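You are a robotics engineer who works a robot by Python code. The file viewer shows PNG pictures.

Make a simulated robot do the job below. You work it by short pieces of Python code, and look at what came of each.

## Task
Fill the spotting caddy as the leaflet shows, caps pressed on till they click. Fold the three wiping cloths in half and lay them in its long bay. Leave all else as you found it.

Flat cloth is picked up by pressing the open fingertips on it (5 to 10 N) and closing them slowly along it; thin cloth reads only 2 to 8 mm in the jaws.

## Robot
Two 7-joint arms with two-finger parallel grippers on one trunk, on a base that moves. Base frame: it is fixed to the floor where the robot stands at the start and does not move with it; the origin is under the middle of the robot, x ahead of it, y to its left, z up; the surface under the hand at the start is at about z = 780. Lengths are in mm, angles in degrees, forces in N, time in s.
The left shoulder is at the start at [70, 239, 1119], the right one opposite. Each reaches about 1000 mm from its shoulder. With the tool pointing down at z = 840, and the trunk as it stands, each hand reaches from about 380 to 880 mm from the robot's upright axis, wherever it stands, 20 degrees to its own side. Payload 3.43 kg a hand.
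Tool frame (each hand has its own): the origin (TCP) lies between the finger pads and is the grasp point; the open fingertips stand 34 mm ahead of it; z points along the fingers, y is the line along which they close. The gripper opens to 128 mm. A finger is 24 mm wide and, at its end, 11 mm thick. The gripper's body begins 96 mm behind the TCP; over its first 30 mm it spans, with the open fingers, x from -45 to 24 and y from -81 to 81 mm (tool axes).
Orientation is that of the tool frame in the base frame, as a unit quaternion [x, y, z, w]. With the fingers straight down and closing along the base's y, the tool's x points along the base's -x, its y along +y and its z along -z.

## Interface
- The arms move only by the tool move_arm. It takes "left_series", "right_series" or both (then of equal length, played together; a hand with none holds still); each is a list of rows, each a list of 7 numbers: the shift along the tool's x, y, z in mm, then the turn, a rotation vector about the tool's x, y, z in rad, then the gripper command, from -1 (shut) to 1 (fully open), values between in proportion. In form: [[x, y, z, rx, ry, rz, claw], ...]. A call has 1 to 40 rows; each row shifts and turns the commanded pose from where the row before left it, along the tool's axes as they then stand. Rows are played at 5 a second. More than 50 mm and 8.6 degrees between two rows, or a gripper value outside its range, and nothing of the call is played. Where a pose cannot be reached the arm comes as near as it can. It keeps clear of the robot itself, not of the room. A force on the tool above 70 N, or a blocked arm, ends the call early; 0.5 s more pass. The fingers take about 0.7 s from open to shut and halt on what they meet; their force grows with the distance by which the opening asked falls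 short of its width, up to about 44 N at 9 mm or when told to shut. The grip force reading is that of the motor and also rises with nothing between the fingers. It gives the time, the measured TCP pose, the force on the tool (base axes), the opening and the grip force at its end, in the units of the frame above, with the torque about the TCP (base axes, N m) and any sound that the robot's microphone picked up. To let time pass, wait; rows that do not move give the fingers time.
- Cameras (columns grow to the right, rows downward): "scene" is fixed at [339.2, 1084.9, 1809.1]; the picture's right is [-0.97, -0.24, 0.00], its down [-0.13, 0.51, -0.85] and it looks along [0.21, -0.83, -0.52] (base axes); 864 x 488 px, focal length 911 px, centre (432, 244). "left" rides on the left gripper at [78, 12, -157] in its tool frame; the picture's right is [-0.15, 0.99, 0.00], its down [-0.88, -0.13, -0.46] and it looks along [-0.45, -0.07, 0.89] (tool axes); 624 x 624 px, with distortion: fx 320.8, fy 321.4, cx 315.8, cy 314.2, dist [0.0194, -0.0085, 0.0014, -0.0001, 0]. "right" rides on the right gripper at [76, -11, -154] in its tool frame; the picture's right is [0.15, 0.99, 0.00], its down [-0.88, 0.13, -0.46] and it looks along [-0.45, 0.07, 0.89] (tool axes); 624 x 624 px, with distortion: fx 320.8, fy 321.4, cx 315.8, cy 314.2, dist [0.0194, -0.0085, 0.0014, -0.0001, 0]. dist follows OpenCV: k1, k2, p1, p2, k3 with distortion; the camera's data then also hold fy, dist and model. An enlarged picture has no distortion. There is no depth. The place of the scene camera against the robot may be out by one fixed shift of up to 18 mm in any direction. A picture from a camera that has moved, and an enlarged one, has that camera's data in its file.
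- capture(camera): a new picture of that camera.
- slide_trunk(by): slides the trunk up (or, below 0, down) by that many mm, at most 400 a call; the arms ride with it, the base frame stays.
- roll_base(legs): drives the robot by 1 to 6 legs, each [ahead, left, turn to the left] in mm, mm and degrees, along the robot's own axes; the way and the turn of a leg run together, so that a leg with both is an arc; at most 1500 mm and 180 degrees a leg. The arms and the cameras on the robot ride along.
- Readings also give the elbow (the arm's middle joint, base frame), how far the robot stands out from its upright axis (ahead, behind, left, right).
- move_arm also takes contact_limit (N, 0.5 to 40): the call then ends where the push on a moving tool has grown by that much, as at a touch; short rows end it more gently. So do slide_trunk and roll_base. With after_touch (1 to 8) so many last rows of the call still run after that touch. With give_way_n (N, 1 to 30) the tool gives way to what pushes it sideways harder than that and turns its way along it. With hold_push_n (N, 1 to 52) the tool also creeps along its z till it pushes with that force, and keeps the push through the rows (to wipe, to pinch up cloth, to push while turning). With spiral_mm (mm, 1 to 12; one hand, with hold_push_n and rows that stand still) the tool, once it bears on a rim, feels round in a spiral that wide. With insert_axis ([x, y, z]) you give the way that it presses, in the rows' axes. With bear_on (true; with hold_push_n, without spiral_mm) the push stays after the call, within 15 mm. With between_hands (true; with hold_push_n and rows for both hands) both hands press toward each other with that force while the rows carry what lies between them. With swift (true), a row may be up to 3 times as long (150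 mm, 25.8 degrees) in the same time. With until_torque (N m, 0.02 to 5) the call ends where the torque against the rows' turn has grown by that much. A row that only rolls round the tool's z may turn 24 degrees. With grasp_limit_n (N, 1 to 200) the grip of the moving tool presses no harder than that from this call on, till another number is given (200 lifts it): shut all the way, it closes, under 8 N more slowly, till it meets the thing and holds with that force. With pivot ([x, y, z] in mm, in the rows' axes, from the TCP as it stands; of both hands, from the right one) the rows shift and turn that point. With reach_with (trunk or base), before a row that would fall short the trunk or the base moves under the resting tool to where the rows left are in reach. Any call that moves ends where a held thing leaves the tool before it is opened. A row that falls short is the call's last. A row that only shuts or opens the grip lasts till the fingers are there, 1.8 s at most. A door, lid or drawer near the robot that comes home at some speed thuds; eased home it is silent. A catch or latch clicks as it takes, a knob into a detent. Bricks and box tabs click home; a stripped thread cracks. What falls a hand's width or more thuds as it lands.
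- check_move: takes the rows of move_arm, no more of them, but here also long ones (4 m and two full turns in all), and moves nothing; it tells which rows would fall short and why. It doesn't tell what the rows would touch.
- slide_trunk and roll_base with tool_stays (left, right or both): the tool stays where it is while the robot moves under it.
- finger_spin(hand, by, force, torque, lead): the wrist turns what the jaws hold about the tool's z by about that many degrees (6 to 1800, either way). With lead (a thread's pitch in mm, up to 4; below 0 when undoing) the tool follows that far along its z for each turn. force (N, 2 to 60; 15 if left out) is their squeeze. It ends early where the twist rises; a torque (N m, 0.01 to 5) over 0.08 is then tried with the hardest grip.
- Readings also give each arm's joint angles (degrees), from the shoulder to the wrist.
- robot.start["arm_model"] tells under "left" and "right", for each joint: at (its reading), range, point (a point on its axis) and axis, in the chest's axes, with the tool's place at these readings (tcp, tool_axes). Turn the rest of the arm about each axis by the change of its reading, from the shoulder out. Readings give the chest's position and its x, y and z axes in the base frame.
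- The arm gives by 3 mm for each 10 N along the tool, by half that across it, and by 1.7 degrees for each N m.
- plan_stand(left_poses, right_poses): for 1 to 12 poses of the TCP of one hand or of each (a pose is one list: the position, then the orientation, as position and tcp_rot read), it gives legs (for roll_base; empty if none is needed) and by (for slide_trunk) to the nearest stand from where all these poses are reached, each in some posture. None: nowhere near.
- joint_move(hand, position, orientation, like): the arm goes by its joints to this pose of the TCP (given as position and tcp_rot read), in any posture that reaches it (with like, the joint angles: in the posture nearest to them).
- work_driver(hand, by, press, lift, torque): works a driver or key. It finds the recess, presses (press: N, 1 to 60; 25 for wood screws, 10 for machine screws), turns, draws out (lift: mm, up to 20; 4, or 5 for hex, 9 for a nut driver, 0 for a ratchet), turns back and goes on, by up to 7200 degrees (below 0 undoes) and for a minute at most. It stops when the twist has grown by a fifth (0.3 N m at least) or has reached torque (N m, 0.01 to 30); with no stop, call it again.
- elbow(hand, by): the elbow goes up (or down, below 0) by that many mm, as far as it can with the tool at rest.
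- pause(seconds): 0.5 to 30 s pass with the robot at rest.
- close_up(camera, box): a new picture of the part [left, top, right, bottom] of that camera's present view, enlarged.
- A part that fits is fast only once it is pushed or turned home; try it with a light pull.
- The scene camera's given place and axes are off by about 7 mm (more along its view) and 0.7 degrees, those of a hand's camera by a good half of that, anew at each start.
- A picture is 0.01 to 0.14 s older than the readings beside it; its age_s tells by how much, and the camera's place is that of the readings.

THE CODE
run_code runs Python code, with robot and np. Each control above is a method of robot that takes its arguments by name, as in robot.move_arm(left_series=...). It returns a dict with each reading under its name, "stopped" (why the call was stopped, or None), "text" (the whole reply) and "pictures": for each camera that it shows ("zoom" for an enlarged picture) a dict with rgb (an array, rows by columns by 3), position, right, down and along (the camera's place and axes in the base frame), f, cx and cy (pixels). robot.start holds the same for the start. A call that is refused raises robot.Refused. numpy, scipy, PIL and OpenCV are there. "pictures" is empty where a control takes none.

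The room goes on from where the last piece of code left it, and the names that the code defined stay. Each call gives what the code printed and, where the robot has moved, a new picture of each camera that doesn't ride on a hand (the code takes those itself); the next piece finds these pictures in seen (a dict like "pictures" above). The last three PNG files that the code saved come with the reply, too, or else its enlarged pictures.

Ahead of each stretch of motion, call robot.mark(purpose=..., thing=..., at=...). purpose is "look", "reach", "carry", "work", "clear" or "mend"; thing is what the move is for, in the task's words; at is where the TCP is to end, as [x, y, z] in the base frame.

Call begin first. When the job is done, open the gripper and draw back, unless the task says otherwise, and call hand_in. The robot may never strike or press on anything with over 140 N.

Request:
begin()

```text
The code runs in /workdir/runs/start0.
time_s: 0.0
left_position: [509.1, 114.5, 973.0]
left_tcp_rot: [0.003, 1.0, 0.001, 0.003]
left_force: [0.0, 0.0, 0.0]
left_wrist_torque: [0.0, 0.0, 0.0]
left_grip_width: 128.0
left_grasp_force: 0.0
left_joint angles: [96.7, 33.0, -83.3, 117.3, -80.7, 96.5, -95.2]
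left_elbow: [444.0, 445.0, 1167.0]
right_position: [402.4, -333.2, 1008.0]
right_tcp_rot: [0.0, 1.0, 0.0, -0.001]
right_force: [0.0, 0.0, 0.0]
right_wrist_torque: [0.0, 0.0, 0.0]
right_grip_width: 128.0
right_grasp_force: 0.0
right_joint angles: [108.0, 68.7, -86.3, 134.8, -70.8, 99.7, -112.0]
right_elbow: [246.0, -627.0, 1179.0]
trunk travel left (down, up): [-599.0, 341.0]
robot x, y, heading: [0.8, -1.5, -0.0]
stands out: [560.0, 300.0, 510.0, 700.0]
chest position: [4.0, -1.0, 1118.7]
chest axes: [[1.0, 0.0, -0.0036], [0.0, 1.0, 0.0009], [0.0036, -0.0009, 1.0]]
at 0 s; pictures: scene
```

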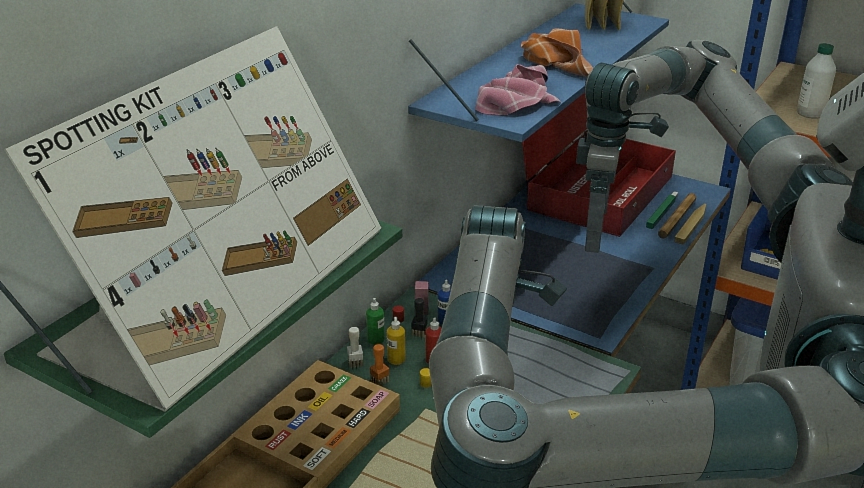

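```python
from PIL import Image
import json
def save(p,name):
    Image.fromarray(np.asarray(p['rgb']).astype(np.uint8)).save(name)
print(robot.start.keys())
print(robot.start['arm_model'])
r=robot.close_up(camera='scene',box=[0,20,400,420]); save(r['pictures']['zoom'],'z1.png')
print(r['text'])
r=robot.capture(camera='left'); save(r['pictures']['left'],'l.png'); print({k:v for k,v in r['pictures']['left'].items() if k!='rgb'})
r=robot.capture(camera='right'); save(r['pictures']['right'],'r.png')
```

```text
dict_keys(['stopped', 'text', 'time_s', 'left_position', 'left_tcp_rot', 'left_force', 'left_wrist_torque', 'left_grip_width', 'left_grasp_force', 'left_joint angles', 'left_elbow', 'right_position', 'right_tcp_rot', 'right_force', 'right_wrist_torque', 'right_grip_width', 'right_grasp_force', 'right_joint angles', 'right_elbow', 'trunk travel left (down, up)', 'robot x, y, heading', 'stands out', 'chest position', 'chest axes', 'pictures', 'arm_model'])
{'left': {'at': [96.72, 32.96, -83.26, 117.35, -80.67, 96.55, -95.16], 'range': [[-66.0, 170.0], [-23.0, 147.0], [-147.0, 147.0], [2.0, 144.0], [-164.0, 164.0], [-115.0, 115.0], [-172.0, 172.0]], 'point': [[66.0, 164.3, 0.4], [66.0, 240.5, 0.4], [173.1, 310.4, 13.3], [439.9, 446.4, 49.4], [480.6, 343.1, 67.5], [499.2, 116.5, 94.0], [499.9, 116.4, 39.0]], 'axis': [[0.0, -1.0, 0.0009], [-0.1205, 0.0009, 0.9927], [-0.8329, -0.5442, -0.1006], [0.183, -0.0993, -0.9781], [-0.0813, 0.9899, -0.1157], [0.9965, 0.0833, 0.0122], [-0.0123, 0.0007, 0.9999]], 'slides': [False, False, False, False, False, False, False], 'tcp': [502.1, 116.3, -142.0], 'tool_axes': [[-0.9999, 0.0066, -0.0123], [0.0066, 1.0, -0.0007], [0.0123, -0.0007, -0.9999]]}, 'right': {'at': [108.03, 68.67, -86.27, 134.84, -70.79, 99.7, -112.02], 'range': [[-66.0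, 170.0], [-23.0, 147.0], [-147.0, 147.0], [2.0, 144.0], [-164.0, 164.0], [-115.0, 115.0], [-172.0, 172.0]], 'point': [[66.0, -162.3, 0.7], [66.0, -238.4, 0.8], [110.4, -358.1, 15.6], [242.2, -625.6, 61.5], [309.7, -540.3, 90.4], [393.9, -331.0, 129.1], [394.2, -331.1, 74.1]], 'axis': [[0.0, -1.0, 0.0009], [0.313, -0.0009, -0.9498], [0.3455, -0.9314, 0.1147], [-0.3699, -0.0228, 0.9288], [0.3679, 0.9144, 0.169], [-0.9273, 0.3742, -0.0058], [0.0056, -0.0017, -1.0]], 'slides': [False, False, False, False, False, False, False], 'tcp': [395.2, -331.4, -106.9], 'tool_axes': [[-1.0, -0.0008, -0.0056], [-0.0008, 1.0, -0.0017], [0.0056, -0.0017, -1.0]]}}
1.22 times; it has an f, cx and cy of its own
{'position': array([ 431.2,  127.3, 1129.5]), 'right': array([0.1523, 0.9883, 0.0032]), 'down': array([ 0.8776, -0.1368,  0.4596]), 'along': array([ 0.4547, -0.0672, -0.8882]), 'f': 320.8, 'cx': 315.8, 'cy': 314.2, 'fy': 321.4, 'dist': array([ 0.0194, -0.0085,  0.0014, -0.0001,  0.    ]), 'model': 'radial', 'age_s': 0.044}
at 0 s; pictures: z1.png, l.png, r.png
```

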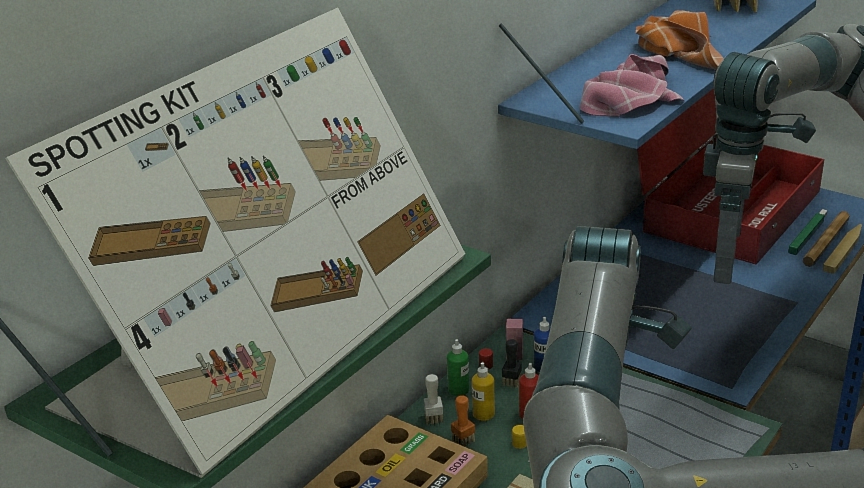

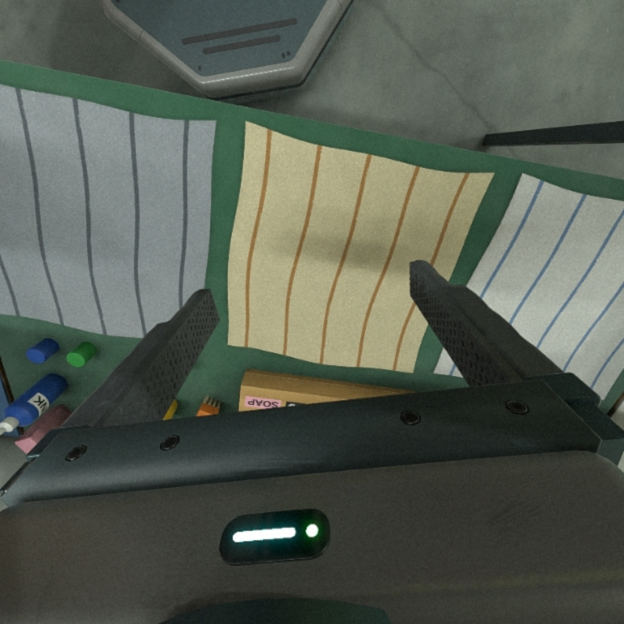

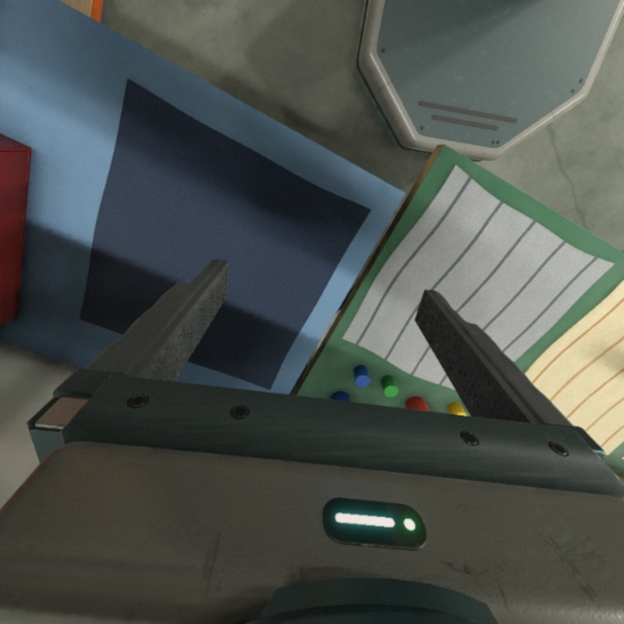

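```python
r=robot.close_up(camera='scene',box=[125,80,265,215]); save(r['pictures']['zoom'],'z1.png'); print(r['text'])
r=robot.close_up(camera='scene',box=[215,40,335,180]); save(r['pictures']['zoom'],'z2.png')
r=robot.close_up(camera='scene',box=[100,225,260,375]); save(r['pictures']['zoom'],'z3.png')
```

```text
3.61 times; it has an f, cx and cy of its own
at 0 s; pictures: z1.png, z2.png, z3.png
```

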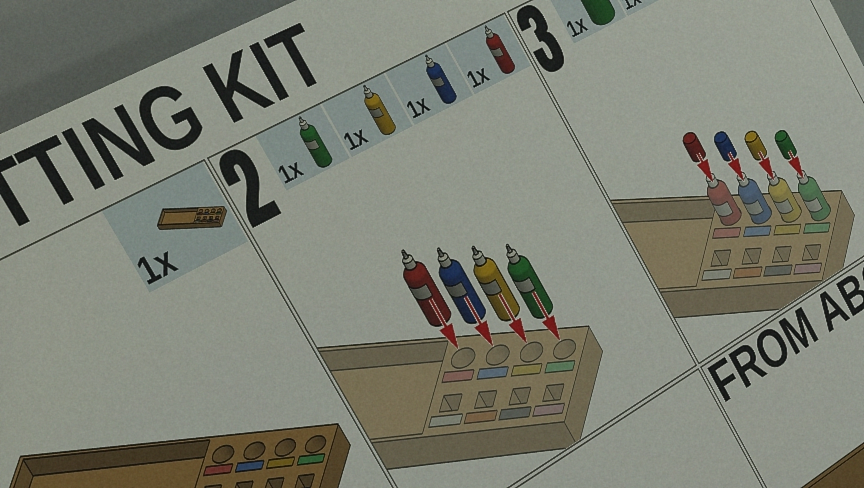

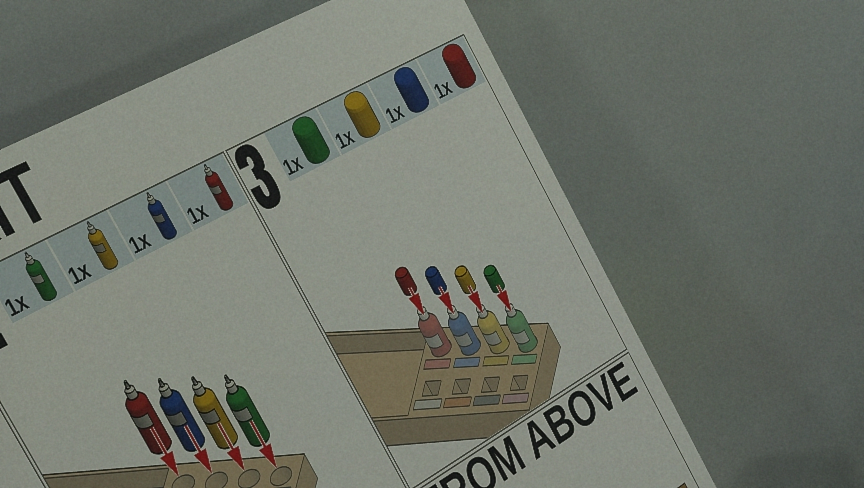

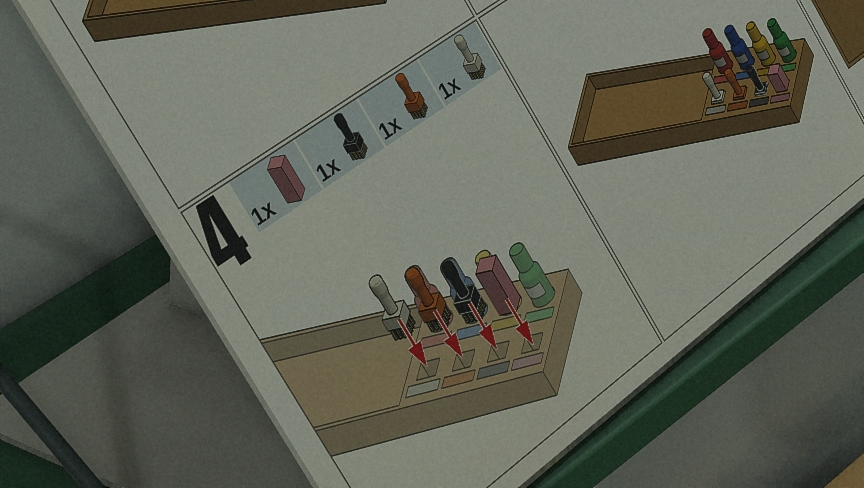

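```python
r=robot.close_up(camera='scene',box=[210,170,380,290]); save(r['pictures']['zoom'],'z1.png'); print(r['text'])
r=robot.close_up(camera='scene',box=[320,270,480,400]); save(r['pictures']['zoom'],'z2.png')
r=robot.close_up(camera='scene',box=[190,350,430,488]); save(r['pictures']['zoom'],'z3.png')
```

```text
4.07 times; it has an f, cx and cy of its own
at 0 s; pictures: z1.png, z2.png, z3.png
```

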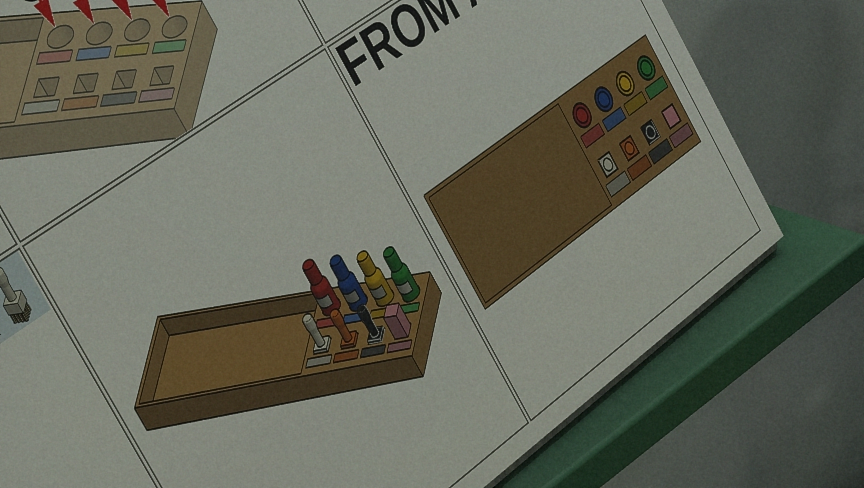

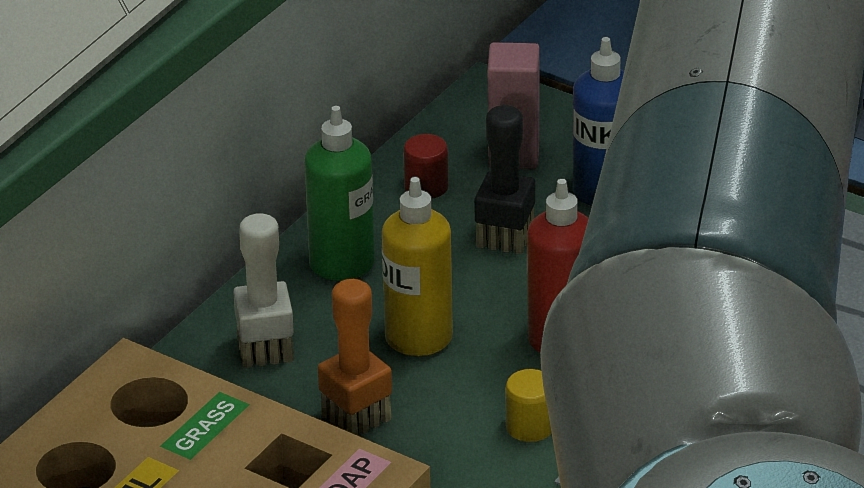

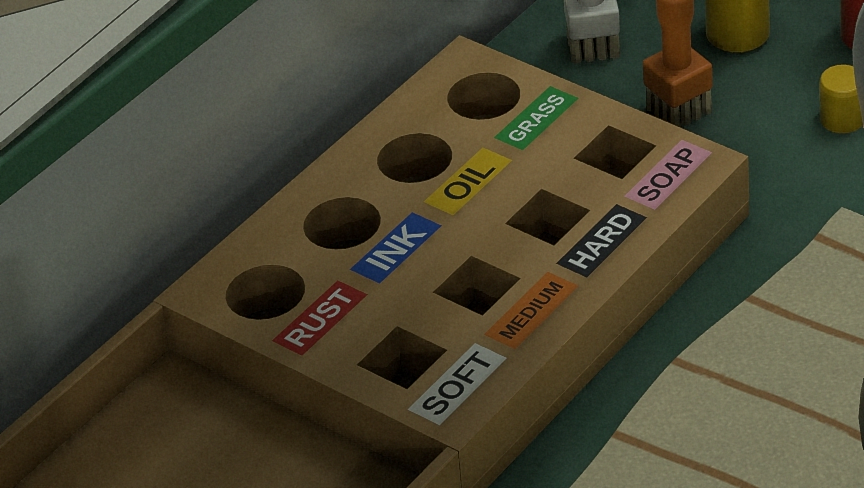

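```python
import cv2
from scipy.spatial.transform import Rotation as Rot
np.set_printoptions(precision=1,suppress=True,linewidth=160)
def Kd(p):
    K=np.array([[p['f'],0,p['cx']],[0,p.get('fy',p['f']),p['cy']],[0,0,1.]])
    d=np.array(p['dist'],float) if 'dist' in p and p['dist'] is not None else np.zeros(5)
    return K,d
def Rc(p):
    R=np.array([p['right'],p['down'],p['along']],float)
    U,S,V=np.linalg.svd(R); return U@V
def ray(p,u,v):
    K,d=Kd(p); n=cv2.undistortPoints(np.array([[[u,v]]],float),K,d)[0,0]
    w=Rc(p).T@np.array([n[0],n[1],1]); return np.array(p['position'],float),w/np.linalg.norm(w)
def onz(p,u,v,z):
    o,w=ray(p,u,v); return o+w*(z-o[2])/w[2]
def proj(p,P):
    P=np.atleast_2d(np.array(P,float)); K,d=Kd(p)
    c=(P-np.array(p['position']))@Rc(p).T
    x=c[:,0]/c[:,2]; y=c[:,1]/c[:,2]; r2=x*x+y*y
    k=1+d[0]*r2+d[1]*r2*r2+d[4]*r2**3
    xd=x*k+2*d[2]*x*y+d[3]*(r2+2*x*x); yd=y*k+d[2]*(r2+2*y*y)+2*d[3]*x*y
    return np.stack([K[0,0]*xd+K[0,2],K[1,1]*yd+K[1,2]],1)
def tri(obs):
    A=np.zeros((3,3));b=np.zeros(3);rs=[]
    for p,u,v in obs:
        o,w=ray(p,u,v);M=np.eye(3)-np.outer(w,w);A+=M;b+=M@o;rs.append((o,M))
    X=np.linalg.solve(A,b); return X,[round(float(np.linalg.norm(M@(X-o))),1) for o,M in rs]
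def ortho(p,z,xr,yr,s=1.0,grid=50):
    # top view: up=+x, left=+y
    xs=np.arange(xr[1],xr[0],-1/s); ys=np.arange(yr[1],yr[0],-1/s)
    X,Y=np.meshgrid(xs,ys,indexing='ij')
    uv=proj(p,np.stack([X.ravel(),Y.ravel(),np.full(X.size,z)],1)).reshape(X.shape+(2,)).astype(np.float32)
    im=cv2.remap(np.asarray(p['rgb']).astype(np.uint8),uv[...,0],uv[...,1],cv2.INTER_CUBIC)
    im=np.ascontiguousarray(im)
    if grid:
        ov=im.copy()
        for x in range(int(np.ceil(xr[0]/grid))*grid,int(xr[1])+1,grid):
            r=int(round((xr[1]-x)*s)); cv2.line(ov,(0,r),(im.shape[1],r),(255,255,255),1)
        for y in range(int(np.ceil(yr[0]/grid))*grid,int(yr[1])+1,grid):
            c=int(round((yr[1]-y)*s)); cv2.line(ov,(c,0),(c,im.shape[0]),(255,255,255),1)
        im=cv2.addWeighted(ov,0.3,im,0.7,0)
        for x in range(int(np.ceil(xr[0]/grid))*grid,int(xr[1])+1,grid):
            cv2.putText(im,str(x),(2,int((xr[1]-x)*s)-2),0,0.4,(255,255,0),1)
        for y in range(int(np.ceil(yr[0]/grid))*grid,int(yr[1])+1,grid):
            cv2.putText(im,str(y),(int((yr[1]-y)*s)+2,12),0,0.4,(255,255,0),1)
    return im
def sv(im,name): Image.fromarray(im).save(name)
def cap(c): return robot.capture(camera=c)['pictures'][c]
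def zoom(c,box): return robot.close_up(camera=c,box=[int(b) for b in box])['pictures']['zoom']
S0=cap('scene');L0=cap('left');R0=cap('right')
print({k:v for k,v in S0.items() if k!='rgb'})
sv(ortho(S0,780,(250,950),(-500,700),0.9),'a.png')
sv(ortho(L0,780,(250,950),(-500,700),0.9),'b.png')
sv(ortho(R0,780,(250,950),(-500,700),0.9),'c.png')
```

```text
{'position': array([ 339.2, 1084.9, 1809.1]), 'right': array([-1. , -0.2,  0. ]), 'down': array([-0.1,  0.5, -0.9]), 'along': array([ 0.2, -0.8, -0.5]), 'f': 910.6, 'cx': 432.0, 'cy': 244.0, 'age_s': 0.039}
at 0 s; pictures: a.png, b.png, c.png
```

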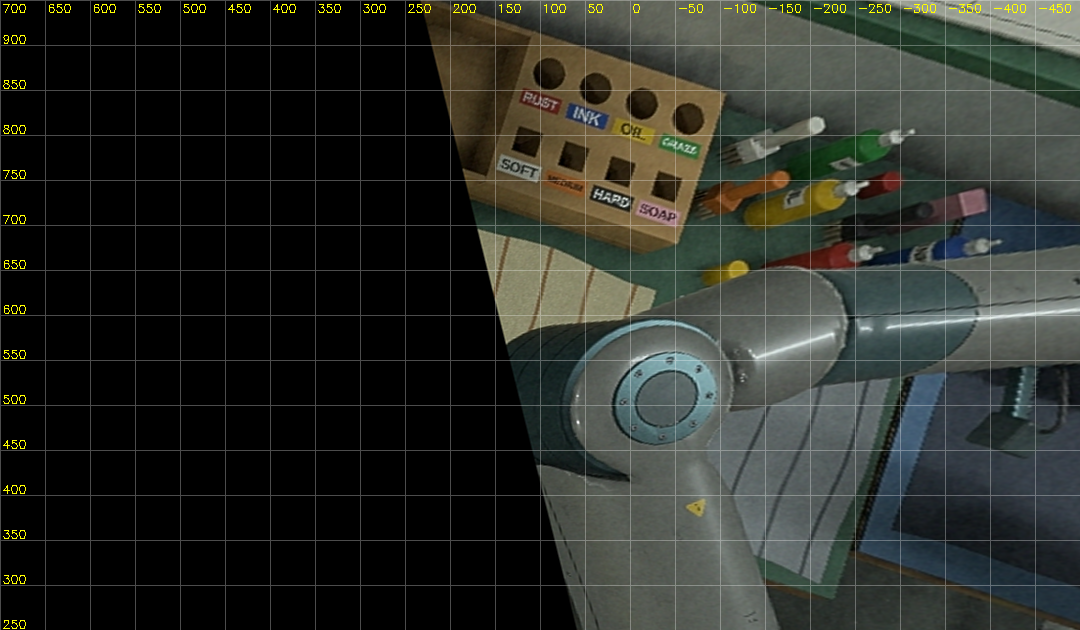

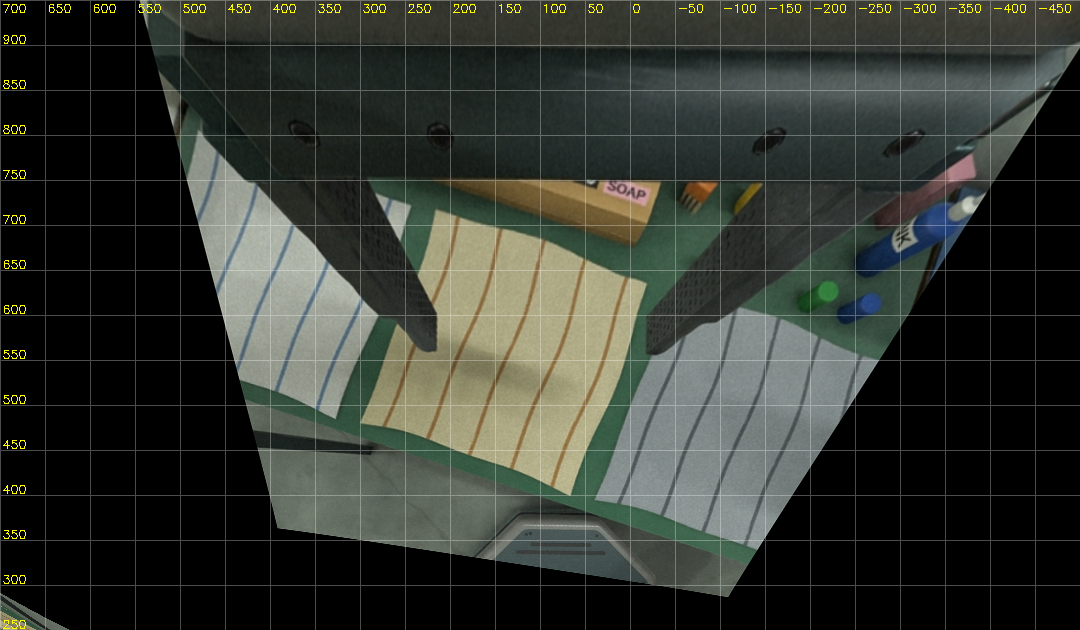

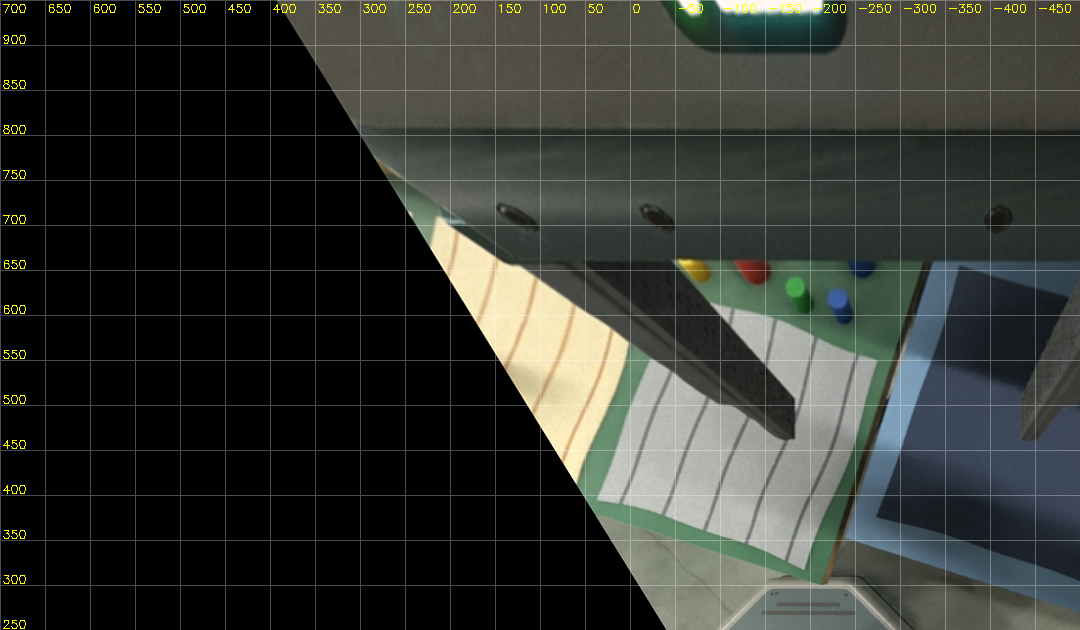

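```python
for nm,p,pts in [('R',R0,[(442,146),(620,254),(457,165),(613,263),(343,339)]),('L',L0,[(0,60),(620,180),(246,122),(494,173),(415,373),(228,345),(216,121),(522,174),(435,372)])]:
    for u,v in pts: print(nm,u,v,onz(p,u,v,780))
a=onz(R0,442,146,780);b=onz(L0,620,180,780);print(np.degrees(np.arctan2(*(b-a)[:2])))
th=np.radians(-17.5); N=np.array([np.cos(th),np.sin(th),0]); T=np.array([-np.sin(th),np.cos(th),0])
def nt(P): P=np.array(P); return np.array([P@N,P@T,P[2]])
for u,v in [(345,345),(380,312),(410,286)]: print('back',nt(onz(S0,u,v,780)))
for z in (900,950,1000,1050,1100,1150,1200,1250):
    print(z,[nt(onz(S0,u,v,z)) for u,v in [(5,355),(150,429),(402,226),(408,106),(522,134)]])
z=zoom('scene',[0,200,440,488]);save(z,'a.png')
z=zoom('scene',[380,0,700,300]);save(z,'b.png')
```

```text
R 442 146 [ 302.6 -213.2  780. ]
R 620 254 [383.   37.6 780. ]
R 457 165 [ 317.7 -191.2  780. ]
R 613 263 [394.8  35.6 780. ]
R 343 339 [ 551.4 -272.   780. ]
L 0 60 [ 323.8 -130.7  780. ]
L 620 180 [507.1 425.5 780. ]
L 246 122 [400.8  67.3 780. ]
L 494 173 [481.  300.3 780. ]
L 415 373 [719.  219.8 780. ]
L 228 345 [636.7 -17.5 780. ]
L 216 121 [395.9  39.9 780. ]
L 522 174 [486.3 327.9 780. ]
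L 435 372 [721.4 246.4 780. ]
17.75139292693275
back [821.7  93.7 780. ]
back [824.9 -24.6 780. ]
back [ 823.5 -129.4  780. ]
900 [array([1171.4,  518.2,  900. ]), array([848.8, 518.6, 900. ]), array([ 853.7, -150.1,  900. ]), array([1166.9, -659. ,  900. ]), array([ 845.6, -658.7,  900. ])]
950 [array([1106.8,  552.2,  950. ]), array([801.9, 552.6, 950. ]), array([806.6, -79.3, 950. ]), array([1102.6, -560.3,  950. ]), array([ 798.9, -560. ,  950. ])]
1000 [array([1042.3,  586.2, 1000. ]), array([ 755.1,  586.6, 1000. ]), array([ 759.5,   -8.5, 1000. ]), array([1038.2, -461.5, 1000. ]), array([ 752.3, -461.2, 1000. ])]
1050 [array([ 977.7,  620.2, 1050. ]), array([ 708.3,  620.6, 1050. ]), array([ 712.3,   62.2, 1050. ]), array([ 973.9, -362.7, 1050. ]), array([ 705.6, -362.5, 1050. ])]
1100 [array([ 913.1,  654.3, 1100. ]), array([ 661.4,  654.6, 1100. ]), array([ 665.2,  133. , 1100. ]), array([ 909.6, -264. , 1100. ]), array([ 659. , -263.7, 1100. ])]
1150 [array([ 848.5,  688.3, 1150. ]), array([ 614.6,  688.6, 1150. ]), array([ 618.1,  203.8, 1150. ]), array([ 845.3, -165.2, 1150. ]), array([ 612.3, -165. , 1150. ])]
1200 [array([ 784. ,  722.3, 1200. ]), array([ 567.8,  722.6, 1200. ]), array([ 571. ,  274.6, 1200. ]), array([ 780.9,  -66.4, 1200. ]), array([ 565.7,  -66.2, 1200. ])]
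1250 [array([ 719.4,  756.3, 1250. ]), array([ 520.9,  756.6, 1250. ]), array([ 523.9,  345.3, 1250. ]), array([ 716.6,   32.3, 1250. ]), array([ 519. ,   32.5, 1250. ])]
at 0 s; pictures: a.png, b.png
```

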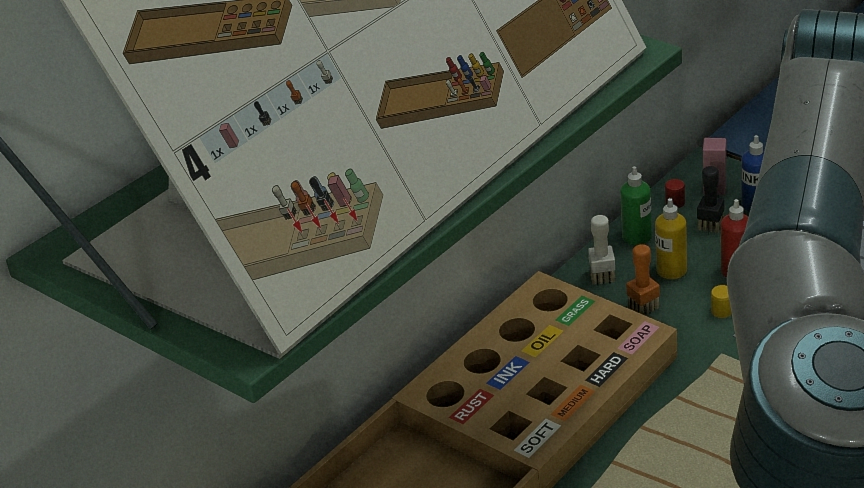

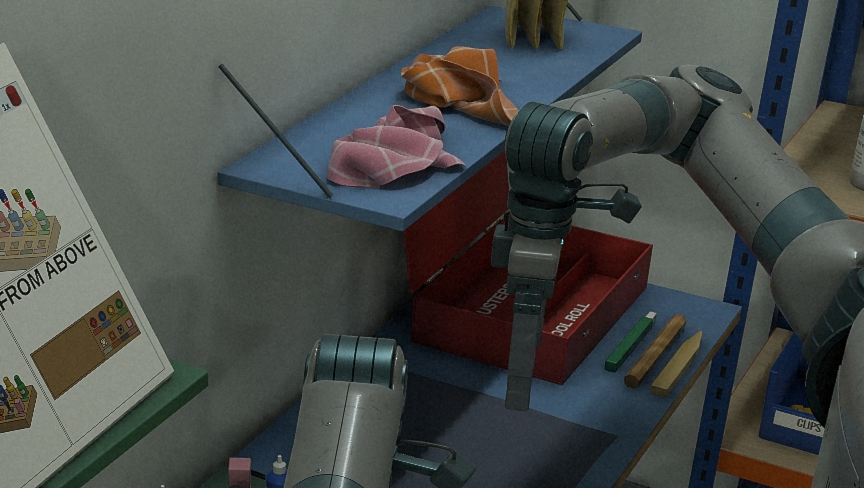

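```python
print('blue table',nt(onz(S0,728,188,780)),nt(onz(S0,612,351,780)),nt(onz(R0,404,194,780)))
for z in (1100,1130,1160,1190):
    print(z,[nt(onz(S0,u,v,z)) for u,v in [(408,106),(522,134),(669,19),(577,2)]])
print('leg',nt(onz(L0,485,140,0)))
print('caddy')
for z in (815,825,835):
    print(z,[nt(onz(S0,u,v,z)) for u,v in [(320,360),(401,394),(319,476),(235,435)]], nt(onz(L0,246,371,z)))
print(nt(onz(S0,401,411,780)),nt(onz(L0,239,392,780)))
z=zoom('left',[0,300,160,520]);save(z,'a.png')
z=zoom('right',[0,280,160,480]);save(z,'b.png')
z=zoom('scene',[560,230,760,440]);save(z,'c.png')
```

```text
blue table [ 398.5 -877.8  780. ] [ 398.9 -144.3  780. ] [ 410.2 -122.   780. ]
1100 [array([ 909.6, -264. , 1100. ]), array([ 659. , -263.7, 1100. ]), array([  652.6, -1061.8,  1100. ]), array([  905. , -1073.5,  1100. ])]
1130 [array([ 871. , -204.7, 1130. ]), array([ 631. , -204.5, 1130. ]), array([ 624.9, -968.8, 1130. ]), array([ 866.6, -980. , 1130. ])]
1160 [array([ 832.4, -145.5, 1160. ]), array([ 603. , -145.2, 1160. ]), array([ 597.2, -875.8, 1160. ]), array([ 828.2, -886.5, 1160. ])]
1190 [array([ 793.8,  -86.2, 1190. ]), array([ 575.,  -86., 1190.]), array([ 569.5, -782.8, 1190. ]), array([ 789.8, -793. , 1190. ])]
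leg [274.1 767.5   0. ]
caddy
815 [array([805.7, 185.6, 815. ]), array([638.2, 186.6, 815. ]), array([641.9, 402. , 815. ]), array([805.8, 401.5, 815. ])] [622.7 205.  815. ]
825 [array([797.6, 195.1, 825. ]), array([631.7, 196.2, 825. ]), array([635.4, 409.4, 825. ]), array([797.6, 408.9, 825. ])] [614.8 206.4 825. ]
835 [array([789.4, 204.7, 835. ]), array([625.3, 205.7, 835. ]), array([628.9, 416.7, 835. ]), array([789.5, 416.3, 835. ])] [606.9 207.9 835. ]
[637.5 188.8 780. ] [688.3 192.2 780. ]
at 0 s; pictures: a.png, b.png, c.png
```

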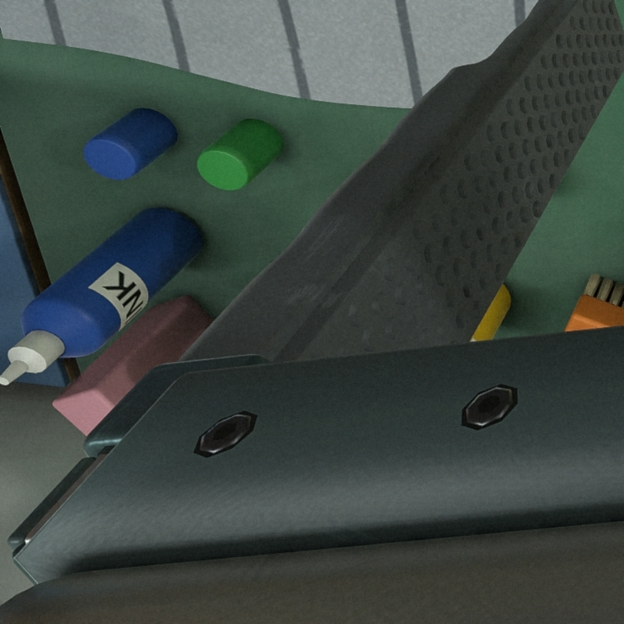

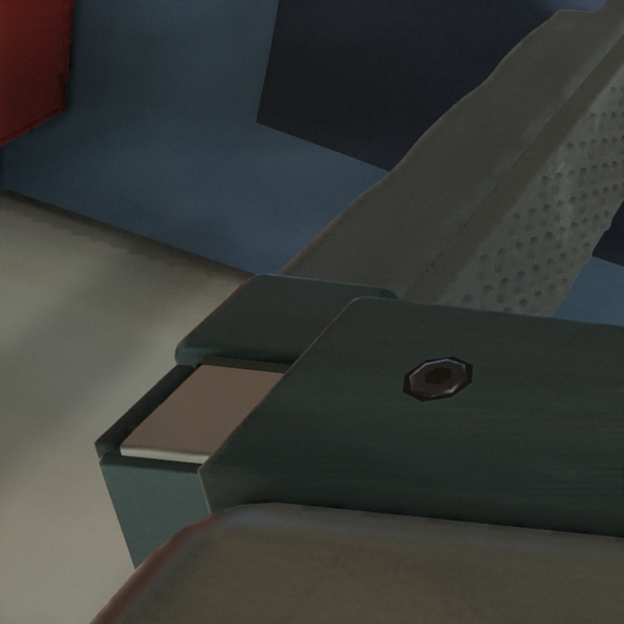

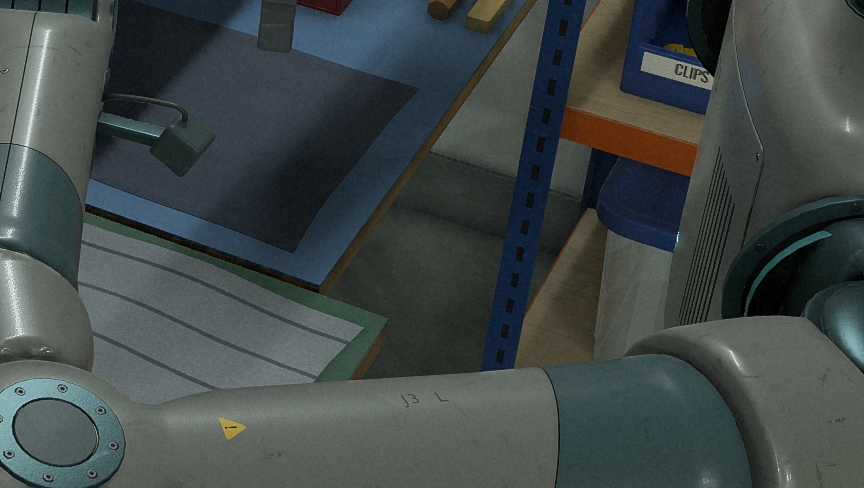

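```python
ZS1=zoom('scene',[335,275,479,356]);save(ZS1,'a.png')
ZS2=zoom('scene',[335,330,479,411]);save(ZS2,'b.png')
ZL=zoom('left',[420,60,624,264]);save(ZL,'c.png')
np.set_printoptions(precision=4)
print({k:v for k,v in ZS1.items() if k!='rgb'})
print({k:v for k,v in ZL.items() if k!='rgb'})
print({k:v for k,v in S0.items() if k!='rgb'})
print({k:v for k,v in R0.items() if k!='rgb'})
print(robot.start['right_position'],robot.start['right_tcp_rot'],robot.start['left_tcp_rot'])
np.set_printoptions(precision=1)
```

```text
{'position': array([ 339.2, 1084.9, 1809.1]), 'right': array([-0.9705, -0.2412,  0.    ]), 'down': array([-0.1264,  0.5087, -0.8516]), 'along': array([ 0.2054, -0.8265, -0.5242]), 'f': 5463.7, 'cx': 582.0, 'cy': -185.0, 'age_s': 0.039}
{'position': array([ 431.2,  127.3, 1129.5]), 'right': array([0.1523, 0.9883, 0.0032]), 'down': array([ 0.8776, -0.1368,  0.4596]), 'along': array([ 0.4547, -0.0672, -0.8882]), 'f': 988.5, 'cx': -318.9, 'cy': 778.0, 'age_s': 0.044}
{'position': array([ 339.2, 1084.9, 1809.1]), 'right': array([-0.9705, -0.2412,  0.    ]), 'down': array([-0.1264,  0.5087, -0.8516]), 'along': array([ 0.2054, -0.8265, -0.5242]), 'f': 910.6, 'cx': 432.0, 'cy': 244.0, 'age_s': 0.039}
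{'position': array([ 325.7, -344.9, 1162.7]), 'right': array([-0.1478,  0.989 ,  0.002 ]), 'down': array([0.8811, 0.1307, 0.4544]), 'along': array([ 0.4492,  0.069 , -0.8908]), 'f': 320.8, 'cx': 315.8, 'cy': 314.2, 'fy': 321.4, 'dist': array([ 0.0194, -0.0085,  0.0014, -0.0001,  0.    ]), 'model': 'radial', 'age_s': 0.018}
[402.4, -333.2, 1008.0] [0.0, 1.0, 0.0, -0.001] [0.003, 1.0, 0.001, 0.003]
at 0 s; pictures: a.png, b.png, c.png
```

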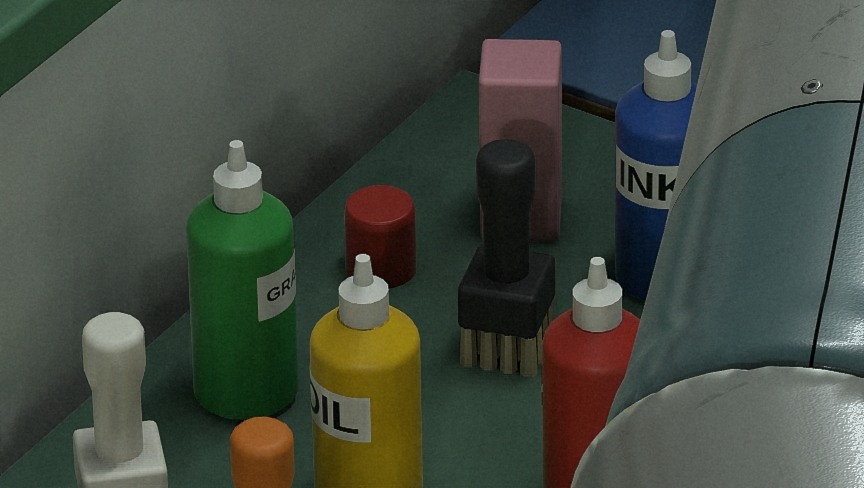

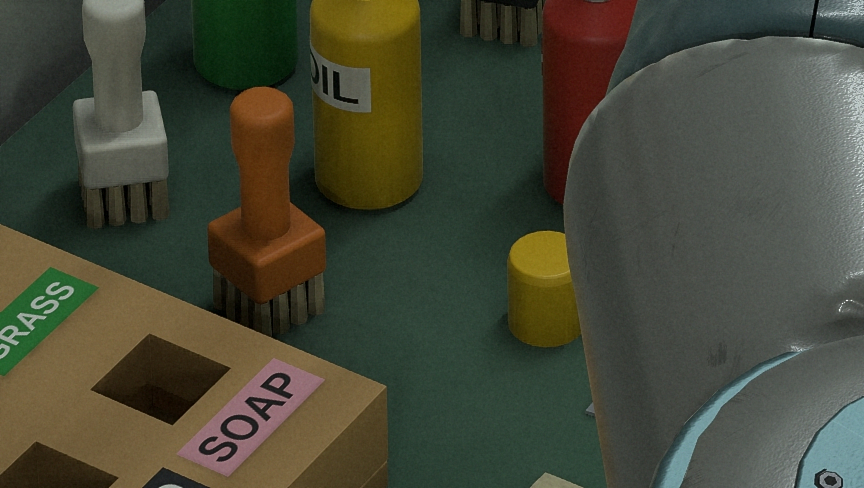

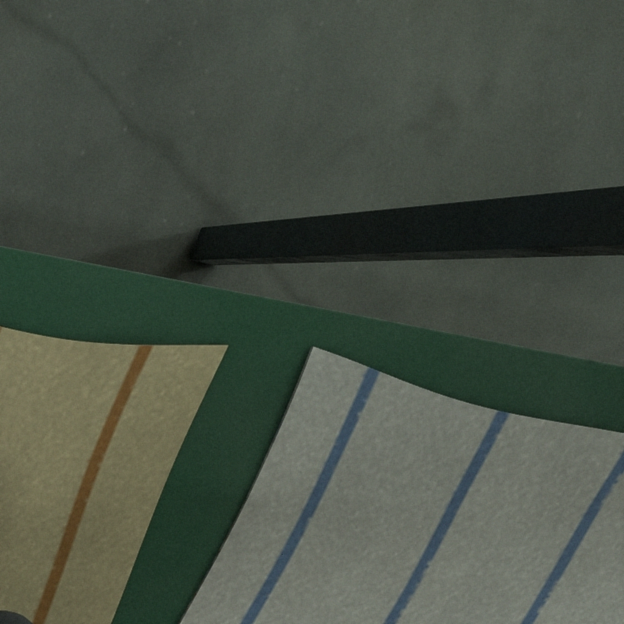

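```python
def height(p,u,v,P):
    o,w=ray(p,u,v); s=((np.array(P[:2])-o[:2])@w[:2])/(w[:2]@w[:2]); return o[2]+s*w[2]
def mmpp(p,P): return ((np.array(P)-p['position'])@np.array(p['along']))/p['f']
# yellow bottle
B=onz(ZS2,369,177,780);print('yel',nt(B),'d',108*mmpp(ZS2,B),'tip',height(ZS1,362,257,B),'collar top',height(ZS1,363,289,B),'collar bot',height(ZS1,364,317,B),'shoulder',height(ZS1,365,347,B),'dc',50*mmpp(ZS2,B))
B=onz(ZS1,245,389,780);print('grn',nt(B),'tip',height(ZS1,236,144,B))
B=onz(ZS2,545,324,780);print('ycap',nt(B),'d',72*mmpp(ZS2,B),height(ZS2,545,254,B))
B=onz(ZS1,381,267,780);print('rcap',nt(B),'d',70*mmpp(ZS2,B),height(ZS1,380,205,B))
B=onz(ZS2,126,203,780);print('white',nt(B),height(ZS1,114,326,B),'hd',63*mmpp(ZS2,B),48*mmpp(ZS2,B),'head top',height(ZS2,119,118,B))
B=onz(ZS1,520,220,780);print('soap',nt(B),height(ZS1,521,61,B),81*mmpp(ZS2,B))
B=onz(ZS1,503,351,780);print('black',nt(B),height(ZS1,506,153,B))
for nm,u,v in [('red',598,260),('blue',668,33)]: print(nm,nt(onz(ZS1,u,v,879)))
print([nt(onz(ZS2,u,v,825)) for u,v in [(150,333),(230,368),(172,423),(92,388),(387,385)]])
AM=robot.start['arm_model']
def fk(h,q,chest=None):
    m=AM[h]; R=np.eye(3); t=np.zeros(3); pts=[];ax=[]
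    for i in range(7):
        p=R@np.array(m['point'][i])+t; a=R@np.array(m['axis'][i]); a/=np.linalg.norm(a)
        pts.append(p);ax.append(a)
        Ri=Rot.from_rotvec(a*np.radians(q[i]-m['at'][i])).as_matrix()
        R=Ri@R; t=Ri@(t-p)+p
    P=R@np.array(m['tcp'])+t; O=R@np.array(m['tool_axes']).T
    pts=np.array(pts)
    if chest is not None:
        c,A=chest; return A@P+c,A@O,pts@A.T+c
    return P,O,pts
def chest_of(r): return np.array(r['chest position']),np.array(r['chest axes']).T
print(fk('left',AM['left']['at'],chest_of(robot.start)))
r=robot.check_move(right_series=[[0,0,0,0,0,0,1]]);print(r)
```

```text
yel [718.6  79.2 780. ] d 32.1861382536692 tip 872.0734621368879 collar top 860.5927627143863 collar bot 850.473792026039 shoulder 839.5574032956451 dc 14.90098993225426
grn [782.6  51.2 780. ] tip 871.6874889177034
ycap [638.6 108.7 780. ] d 20.706766321224823 805.8799603230461
rcap [781.5 -23.3 780. ] d 22.173769575486713 804.1157329862053
white [773.3 126.9 780. ] 856.3814936149561 hd 18.655636909718805 14.213818597880994 head top 811.8794355704127
soap [757.4 -67.8 780. ] 841.5781454720625 25.978260621120807
black [725.3  -6.4 780. ] 854.8942047803699
red [654.9  53.  879. ]
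blue [697.3 -57.8 879. ]
[array([701.1, 213.4, 825. ]), array([674.1, 213.9, 825. ]), array([674.7, 240.4, 825. ]), array([701.3, 240.2, 825. ]), array([633.8, 197.4, 825. ])]
(array([505.6, 115.4, 975. ]), array([[-1.,  0.,  0.],
       [ 0.,  1.,  0.],
       [-0.,  0., -1.]]), array([[  70. ,  163.3, 1119. ],
       [  70. ,  239.5, 1119.1],
       [ 177.1,  309.4, 1131.7],
       [ 444.1,  445.4, 1166.9],
       [ 484.8,  342. , 1184.8],
       [ 503.5,  115.4, 1211. ],
       [ 504. ,  115.4, 1156. ]]))
{'stopped': None, 'text': 'every row is in reach', 'every row is in reach': '', 'pictures': {}}
at 0 s; pictures: scene
```

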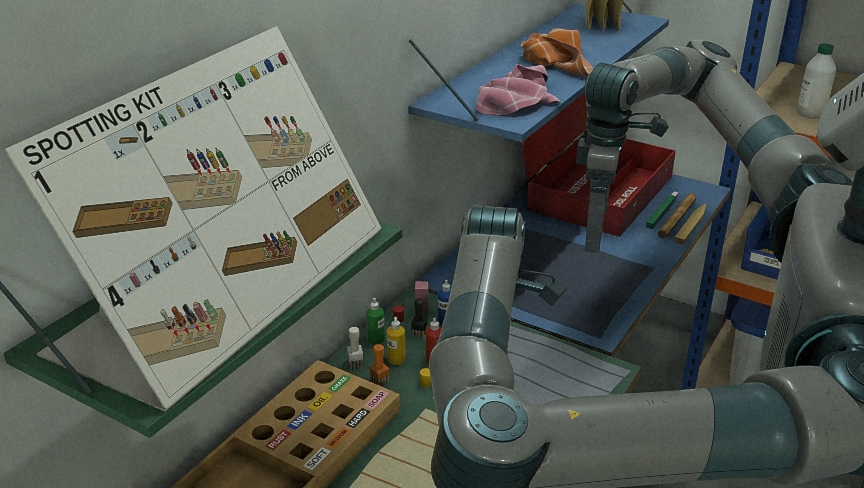

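```python
th=np.radians(-17.7); N=np.array([np.cos(th),np.sin(th),0]); T=np.array([-np.sin(th),np.cos(th),0]); Z=np.array([0,0,1.])
def W(n,t,z): return n*N+t*T+z*Z
def ori(psi,phi,roll=0):
    f=np.cos(np.radians(psi))*N+np.sin(np.radians(psi))*T; ph=np.radians(phi)
    z=np.sin(ph)*f-np.cos(ph)*Z; x=-np.cos(ph)*f-np.sin(ph)*Z; y=np.cross(z,x)
    return np.stack([x,y,z],1)@Rot.from_rotvec([0,0,np.radians(roll)]).as_matrix()
ST=dict(robot.start)
def pose(h,r=None):
    r=r or ST; return np.array(r[h+'_position'],float),Rot.from_quat(r[h+'_tcp_rot']).as_matrix()
def row(P0,R0_,P1,R1,g): return list(R0_.T@(P1-P0))+list(Rot.from_matrix(R0_.T@R1).as_rotvec())+[g]
from scipy.optimize import least_squares
def ik(h,P,R,q0,chest,ez=None,wreg=0.02):
    lo,hi=np.array(AM[h]['range']).T; q0=np.clip(np.array(q0,float),lo+1e-3,hi-1e-3)
    def f(q):
        p,o,pts=fk(h,q,chest)
        e=[p-P,300*Rot.from_matrix(o@R.T).as_rotvec(),wreg*(q-q0)]
        if ez is not None: e.append([0.05*(pts[3][2]-ez)])
        return np.concatenate(e)
    s=least_squares(f,q0,bounds=(lo,hi)); p,o,pts=fk(h,s.x,chest)
    return s.x,np.linalg.norm(s.fun[:6]),pts
def chest_at(n,t,z=1118.7,head=0):
    A=Rot.from_rotvec([0,0,th+np.radians(head)]).as_matrix(); return W(n,t,z)+4*A[:,0],A
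for nm,ch in [('start',chest_of(ST)),('t300',chest_at(0,300)),('t300 low',chest_at(0,300,1030))]:
  for h in ['left','right']:
    q=np.array(AM[h]['at']); print(nm,h)
    for (n,t,z,ps,ph) in [(560,100,950,0,25),(600,100,900,0,45),(690,-55,840,0,45),(770,60,840,0,45),(760,230,850,0,48),(750,380,920,0,52),(760,-10,812,-10,52)]:
        q,e,pts=ik(h,W(n,t,z),ori(ps,ph),q,ch)
        print('  ',(n,t,z),q.round(0),round(e,1),nt(pts[3]).round(0))
```

```text
start left
   (560, 100, 950) [  96.   11.  -89.  111. -109.   87.  -97.] 0.0 [ 382.  429. 1161.]
   (600, 100, 900) [  89.   12.  -97.  116. -140.   84.  -88.] 0.0 [ 382.  432. 1104.]
   (690, -55, 840) [  83.  -11.  -99.   83. -142.   75.  -93.] 0.0 [ 419.  262. 1060.]
   (770, 60, 840) [  83.   -2.  -99.   75. -138.   63. -105.] 0.0 [ 412.  333. 1066.]
   (760, 230, 850) [  85.   18.  -99.   87. -141.   55. -108.] 0.0 [ 359.  472. 1075.]
   (750, 380, 920) [  90.   34.  -99.   91. -134.   46. -119.] 0.0 [ 286.  565. 1117.]
   (760, -10, 812) [  78.   -5. -100.   76. -151.   56. -103.] 0.0 [ 410.  308. 1028.]
start right
   (560, 100, 950) [  98.   24.  -92.  120. -106.   97.  -67.] 0.0 [ 565. -221. 1176.]
   (600, 100, 900) [  94.   21. -104.  123. -132.  101.  -59.] 0.0 [ 568. -200. 1143.]
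   (690, -55, 840) [  92.   45. -113.  123. -146.   82.  -71.] 0.0 [ 535. -374. 1119.]
   (770, 60, 840) [  91.   29. -109.  100. -139.   77.  -77.] 0.0 [ 566. -259. 1114.]
   (760, 230, 850) [  89.    7. -106.   79. -137.   79.  -78.] 0.0 [ 554.  -93. 1102.]
   (750, 380, 920) [  91.  -16. -103.   48. -134.   77.  -88.] 0.0 [ 479.   57. 1116.]
   (760, -10, 812) [  87.   33. -112.  106. -150.   86.  -65.] 0.0 [ 560. -290. 1086.]
t300 left
   (560, 100, 950) [  98.  -10.  -92.   90. -106.   91.  -80.] 0.0 [ 482.  437. 1180.]
   (600, 100, 900) [  96.  -12. -104.   94. -128.   89.  -69.] 0.0 [ 482.  423. 1155.]
   (690, -55, 840) [  75.  -23.  -90.   60. -149.   77.  -94.] 54.7 [ 440.  343. 1025.]
   (770, 60, 840) [  77.  -20.  -89.   48. -146.   72. -103.] 0.0 [ 451.  361. 1035.]
   (760, 230, 850) [  77.    6.  -90.   85. -150.   81.  -96.] 0.0 [ 489.  554. 1026.]
   (750, 380, 920) [  81.   27.  -87.  105. -149.   81.  -98.] 0.0 [ 464.  703. 1063.]
   (760, -10, 812) [  72.  -23.  -90.   47. -157.   62. -104.] 13.3 [ 433.  343. 1002.]
t300 right
   (560, 100, 950) [  96.   47.  -90.  129. -108.   87.  -97.] 0.0 [ 384. -229. 1156.]
   (600, 100, 900) [  86.   48.  -96.  134. -143.   85.  -89.] 0.0 [ 382. -233. 1096.]
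   (690, -55, 840) [  83.   61.  -99.  113. -143.   56. -108.] 0.0 [ 302. -298. 1086.]
   (770, 60, 840) [  83.   43.  -98.  100. -141.   60. -105.] 0.0 [ 404. -205. 1076.]
   (760, 230, 850) [  82.   24.  -96.   99. -147.   74.  -93.] 0.0 [ 470.  -84. 1062.]
   (750, 380, 920) [  86.    6.  -94.   90. -146.   83.  -90.] 0.0 [ 499.   49. 1092.]
   (760, -10, 812) [  78.   47.  -99.  103. -156.   63.  -91.] 0.0 [ 376. -233. 1053.]
t300 low left
   (560, 100, 950) [107.  -9. -88.  87. -98.  93. -84.] 0.0 [ 469.  438. 1152.]
   (600, 100, 900) [ 104.  -11.  -99.   94. -120.   90.  -73.] 0.0 [ 473.  430. 1130.]
   (690, -55, 840) [  86.  -23.  -90.   62. -139.   80.  -93.] 52.5 [ 451.  343. 1008.]
   (770, 60, 840) [  87.  -19.  -90.   52. -136.   76. -103.] 0.0 [ 463.  368. 1012.]
   (760, 230, 850) [  88.    7.  -91.   87. -140.   83.  -96.] 0.0 [ 499.  557. 1014.]
   (750, 380, 920) [  92.   27.  -88.  105. -138.   83.  -99.] 0.0 [ 467.  704. 1049.]
   (760, -10, 812) [  81.  -23.  -90.   50. -148.   67. -105.] 6.6 [448. 343. 975.]
t300 low right
   (560, 100, 950) [ 106.   46.  -87.  126.  -97.   91. -101.] 0.0 [ 377. -225. 1123.]
   (600, 100, 900) [  97.   48.  -92.  134. -129.   87.  -92.] 0.0 [ 380. -234. 1068.]
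   (690, -55, 840) [  91.   63.  -96.  116. -131.   62. -115.] 0.0 [ 296. -304. 1033.]
   (770, 60, 840) [  91.   44.  -95.  103. -132.   65. -110.] 0.0 [ 402. -211. 1033.]
   (760, 230, 850) [  90.   25.  -94.  101. -138.   77.  -96.] 0.0 [ 473.  -88. 1032.]
   (750, 380, 920) [  95.    6.  -92.   90. -137.   85.  -93.] 0.0 [ 498.   48. 1069.]
   (760, -10, 812) [  87.   49.  -98.  107. -147.   67.  -97.] 0.0 [ 373. -242. 1012.]
at 0 s; pictures: none, as the robot has not moved
```

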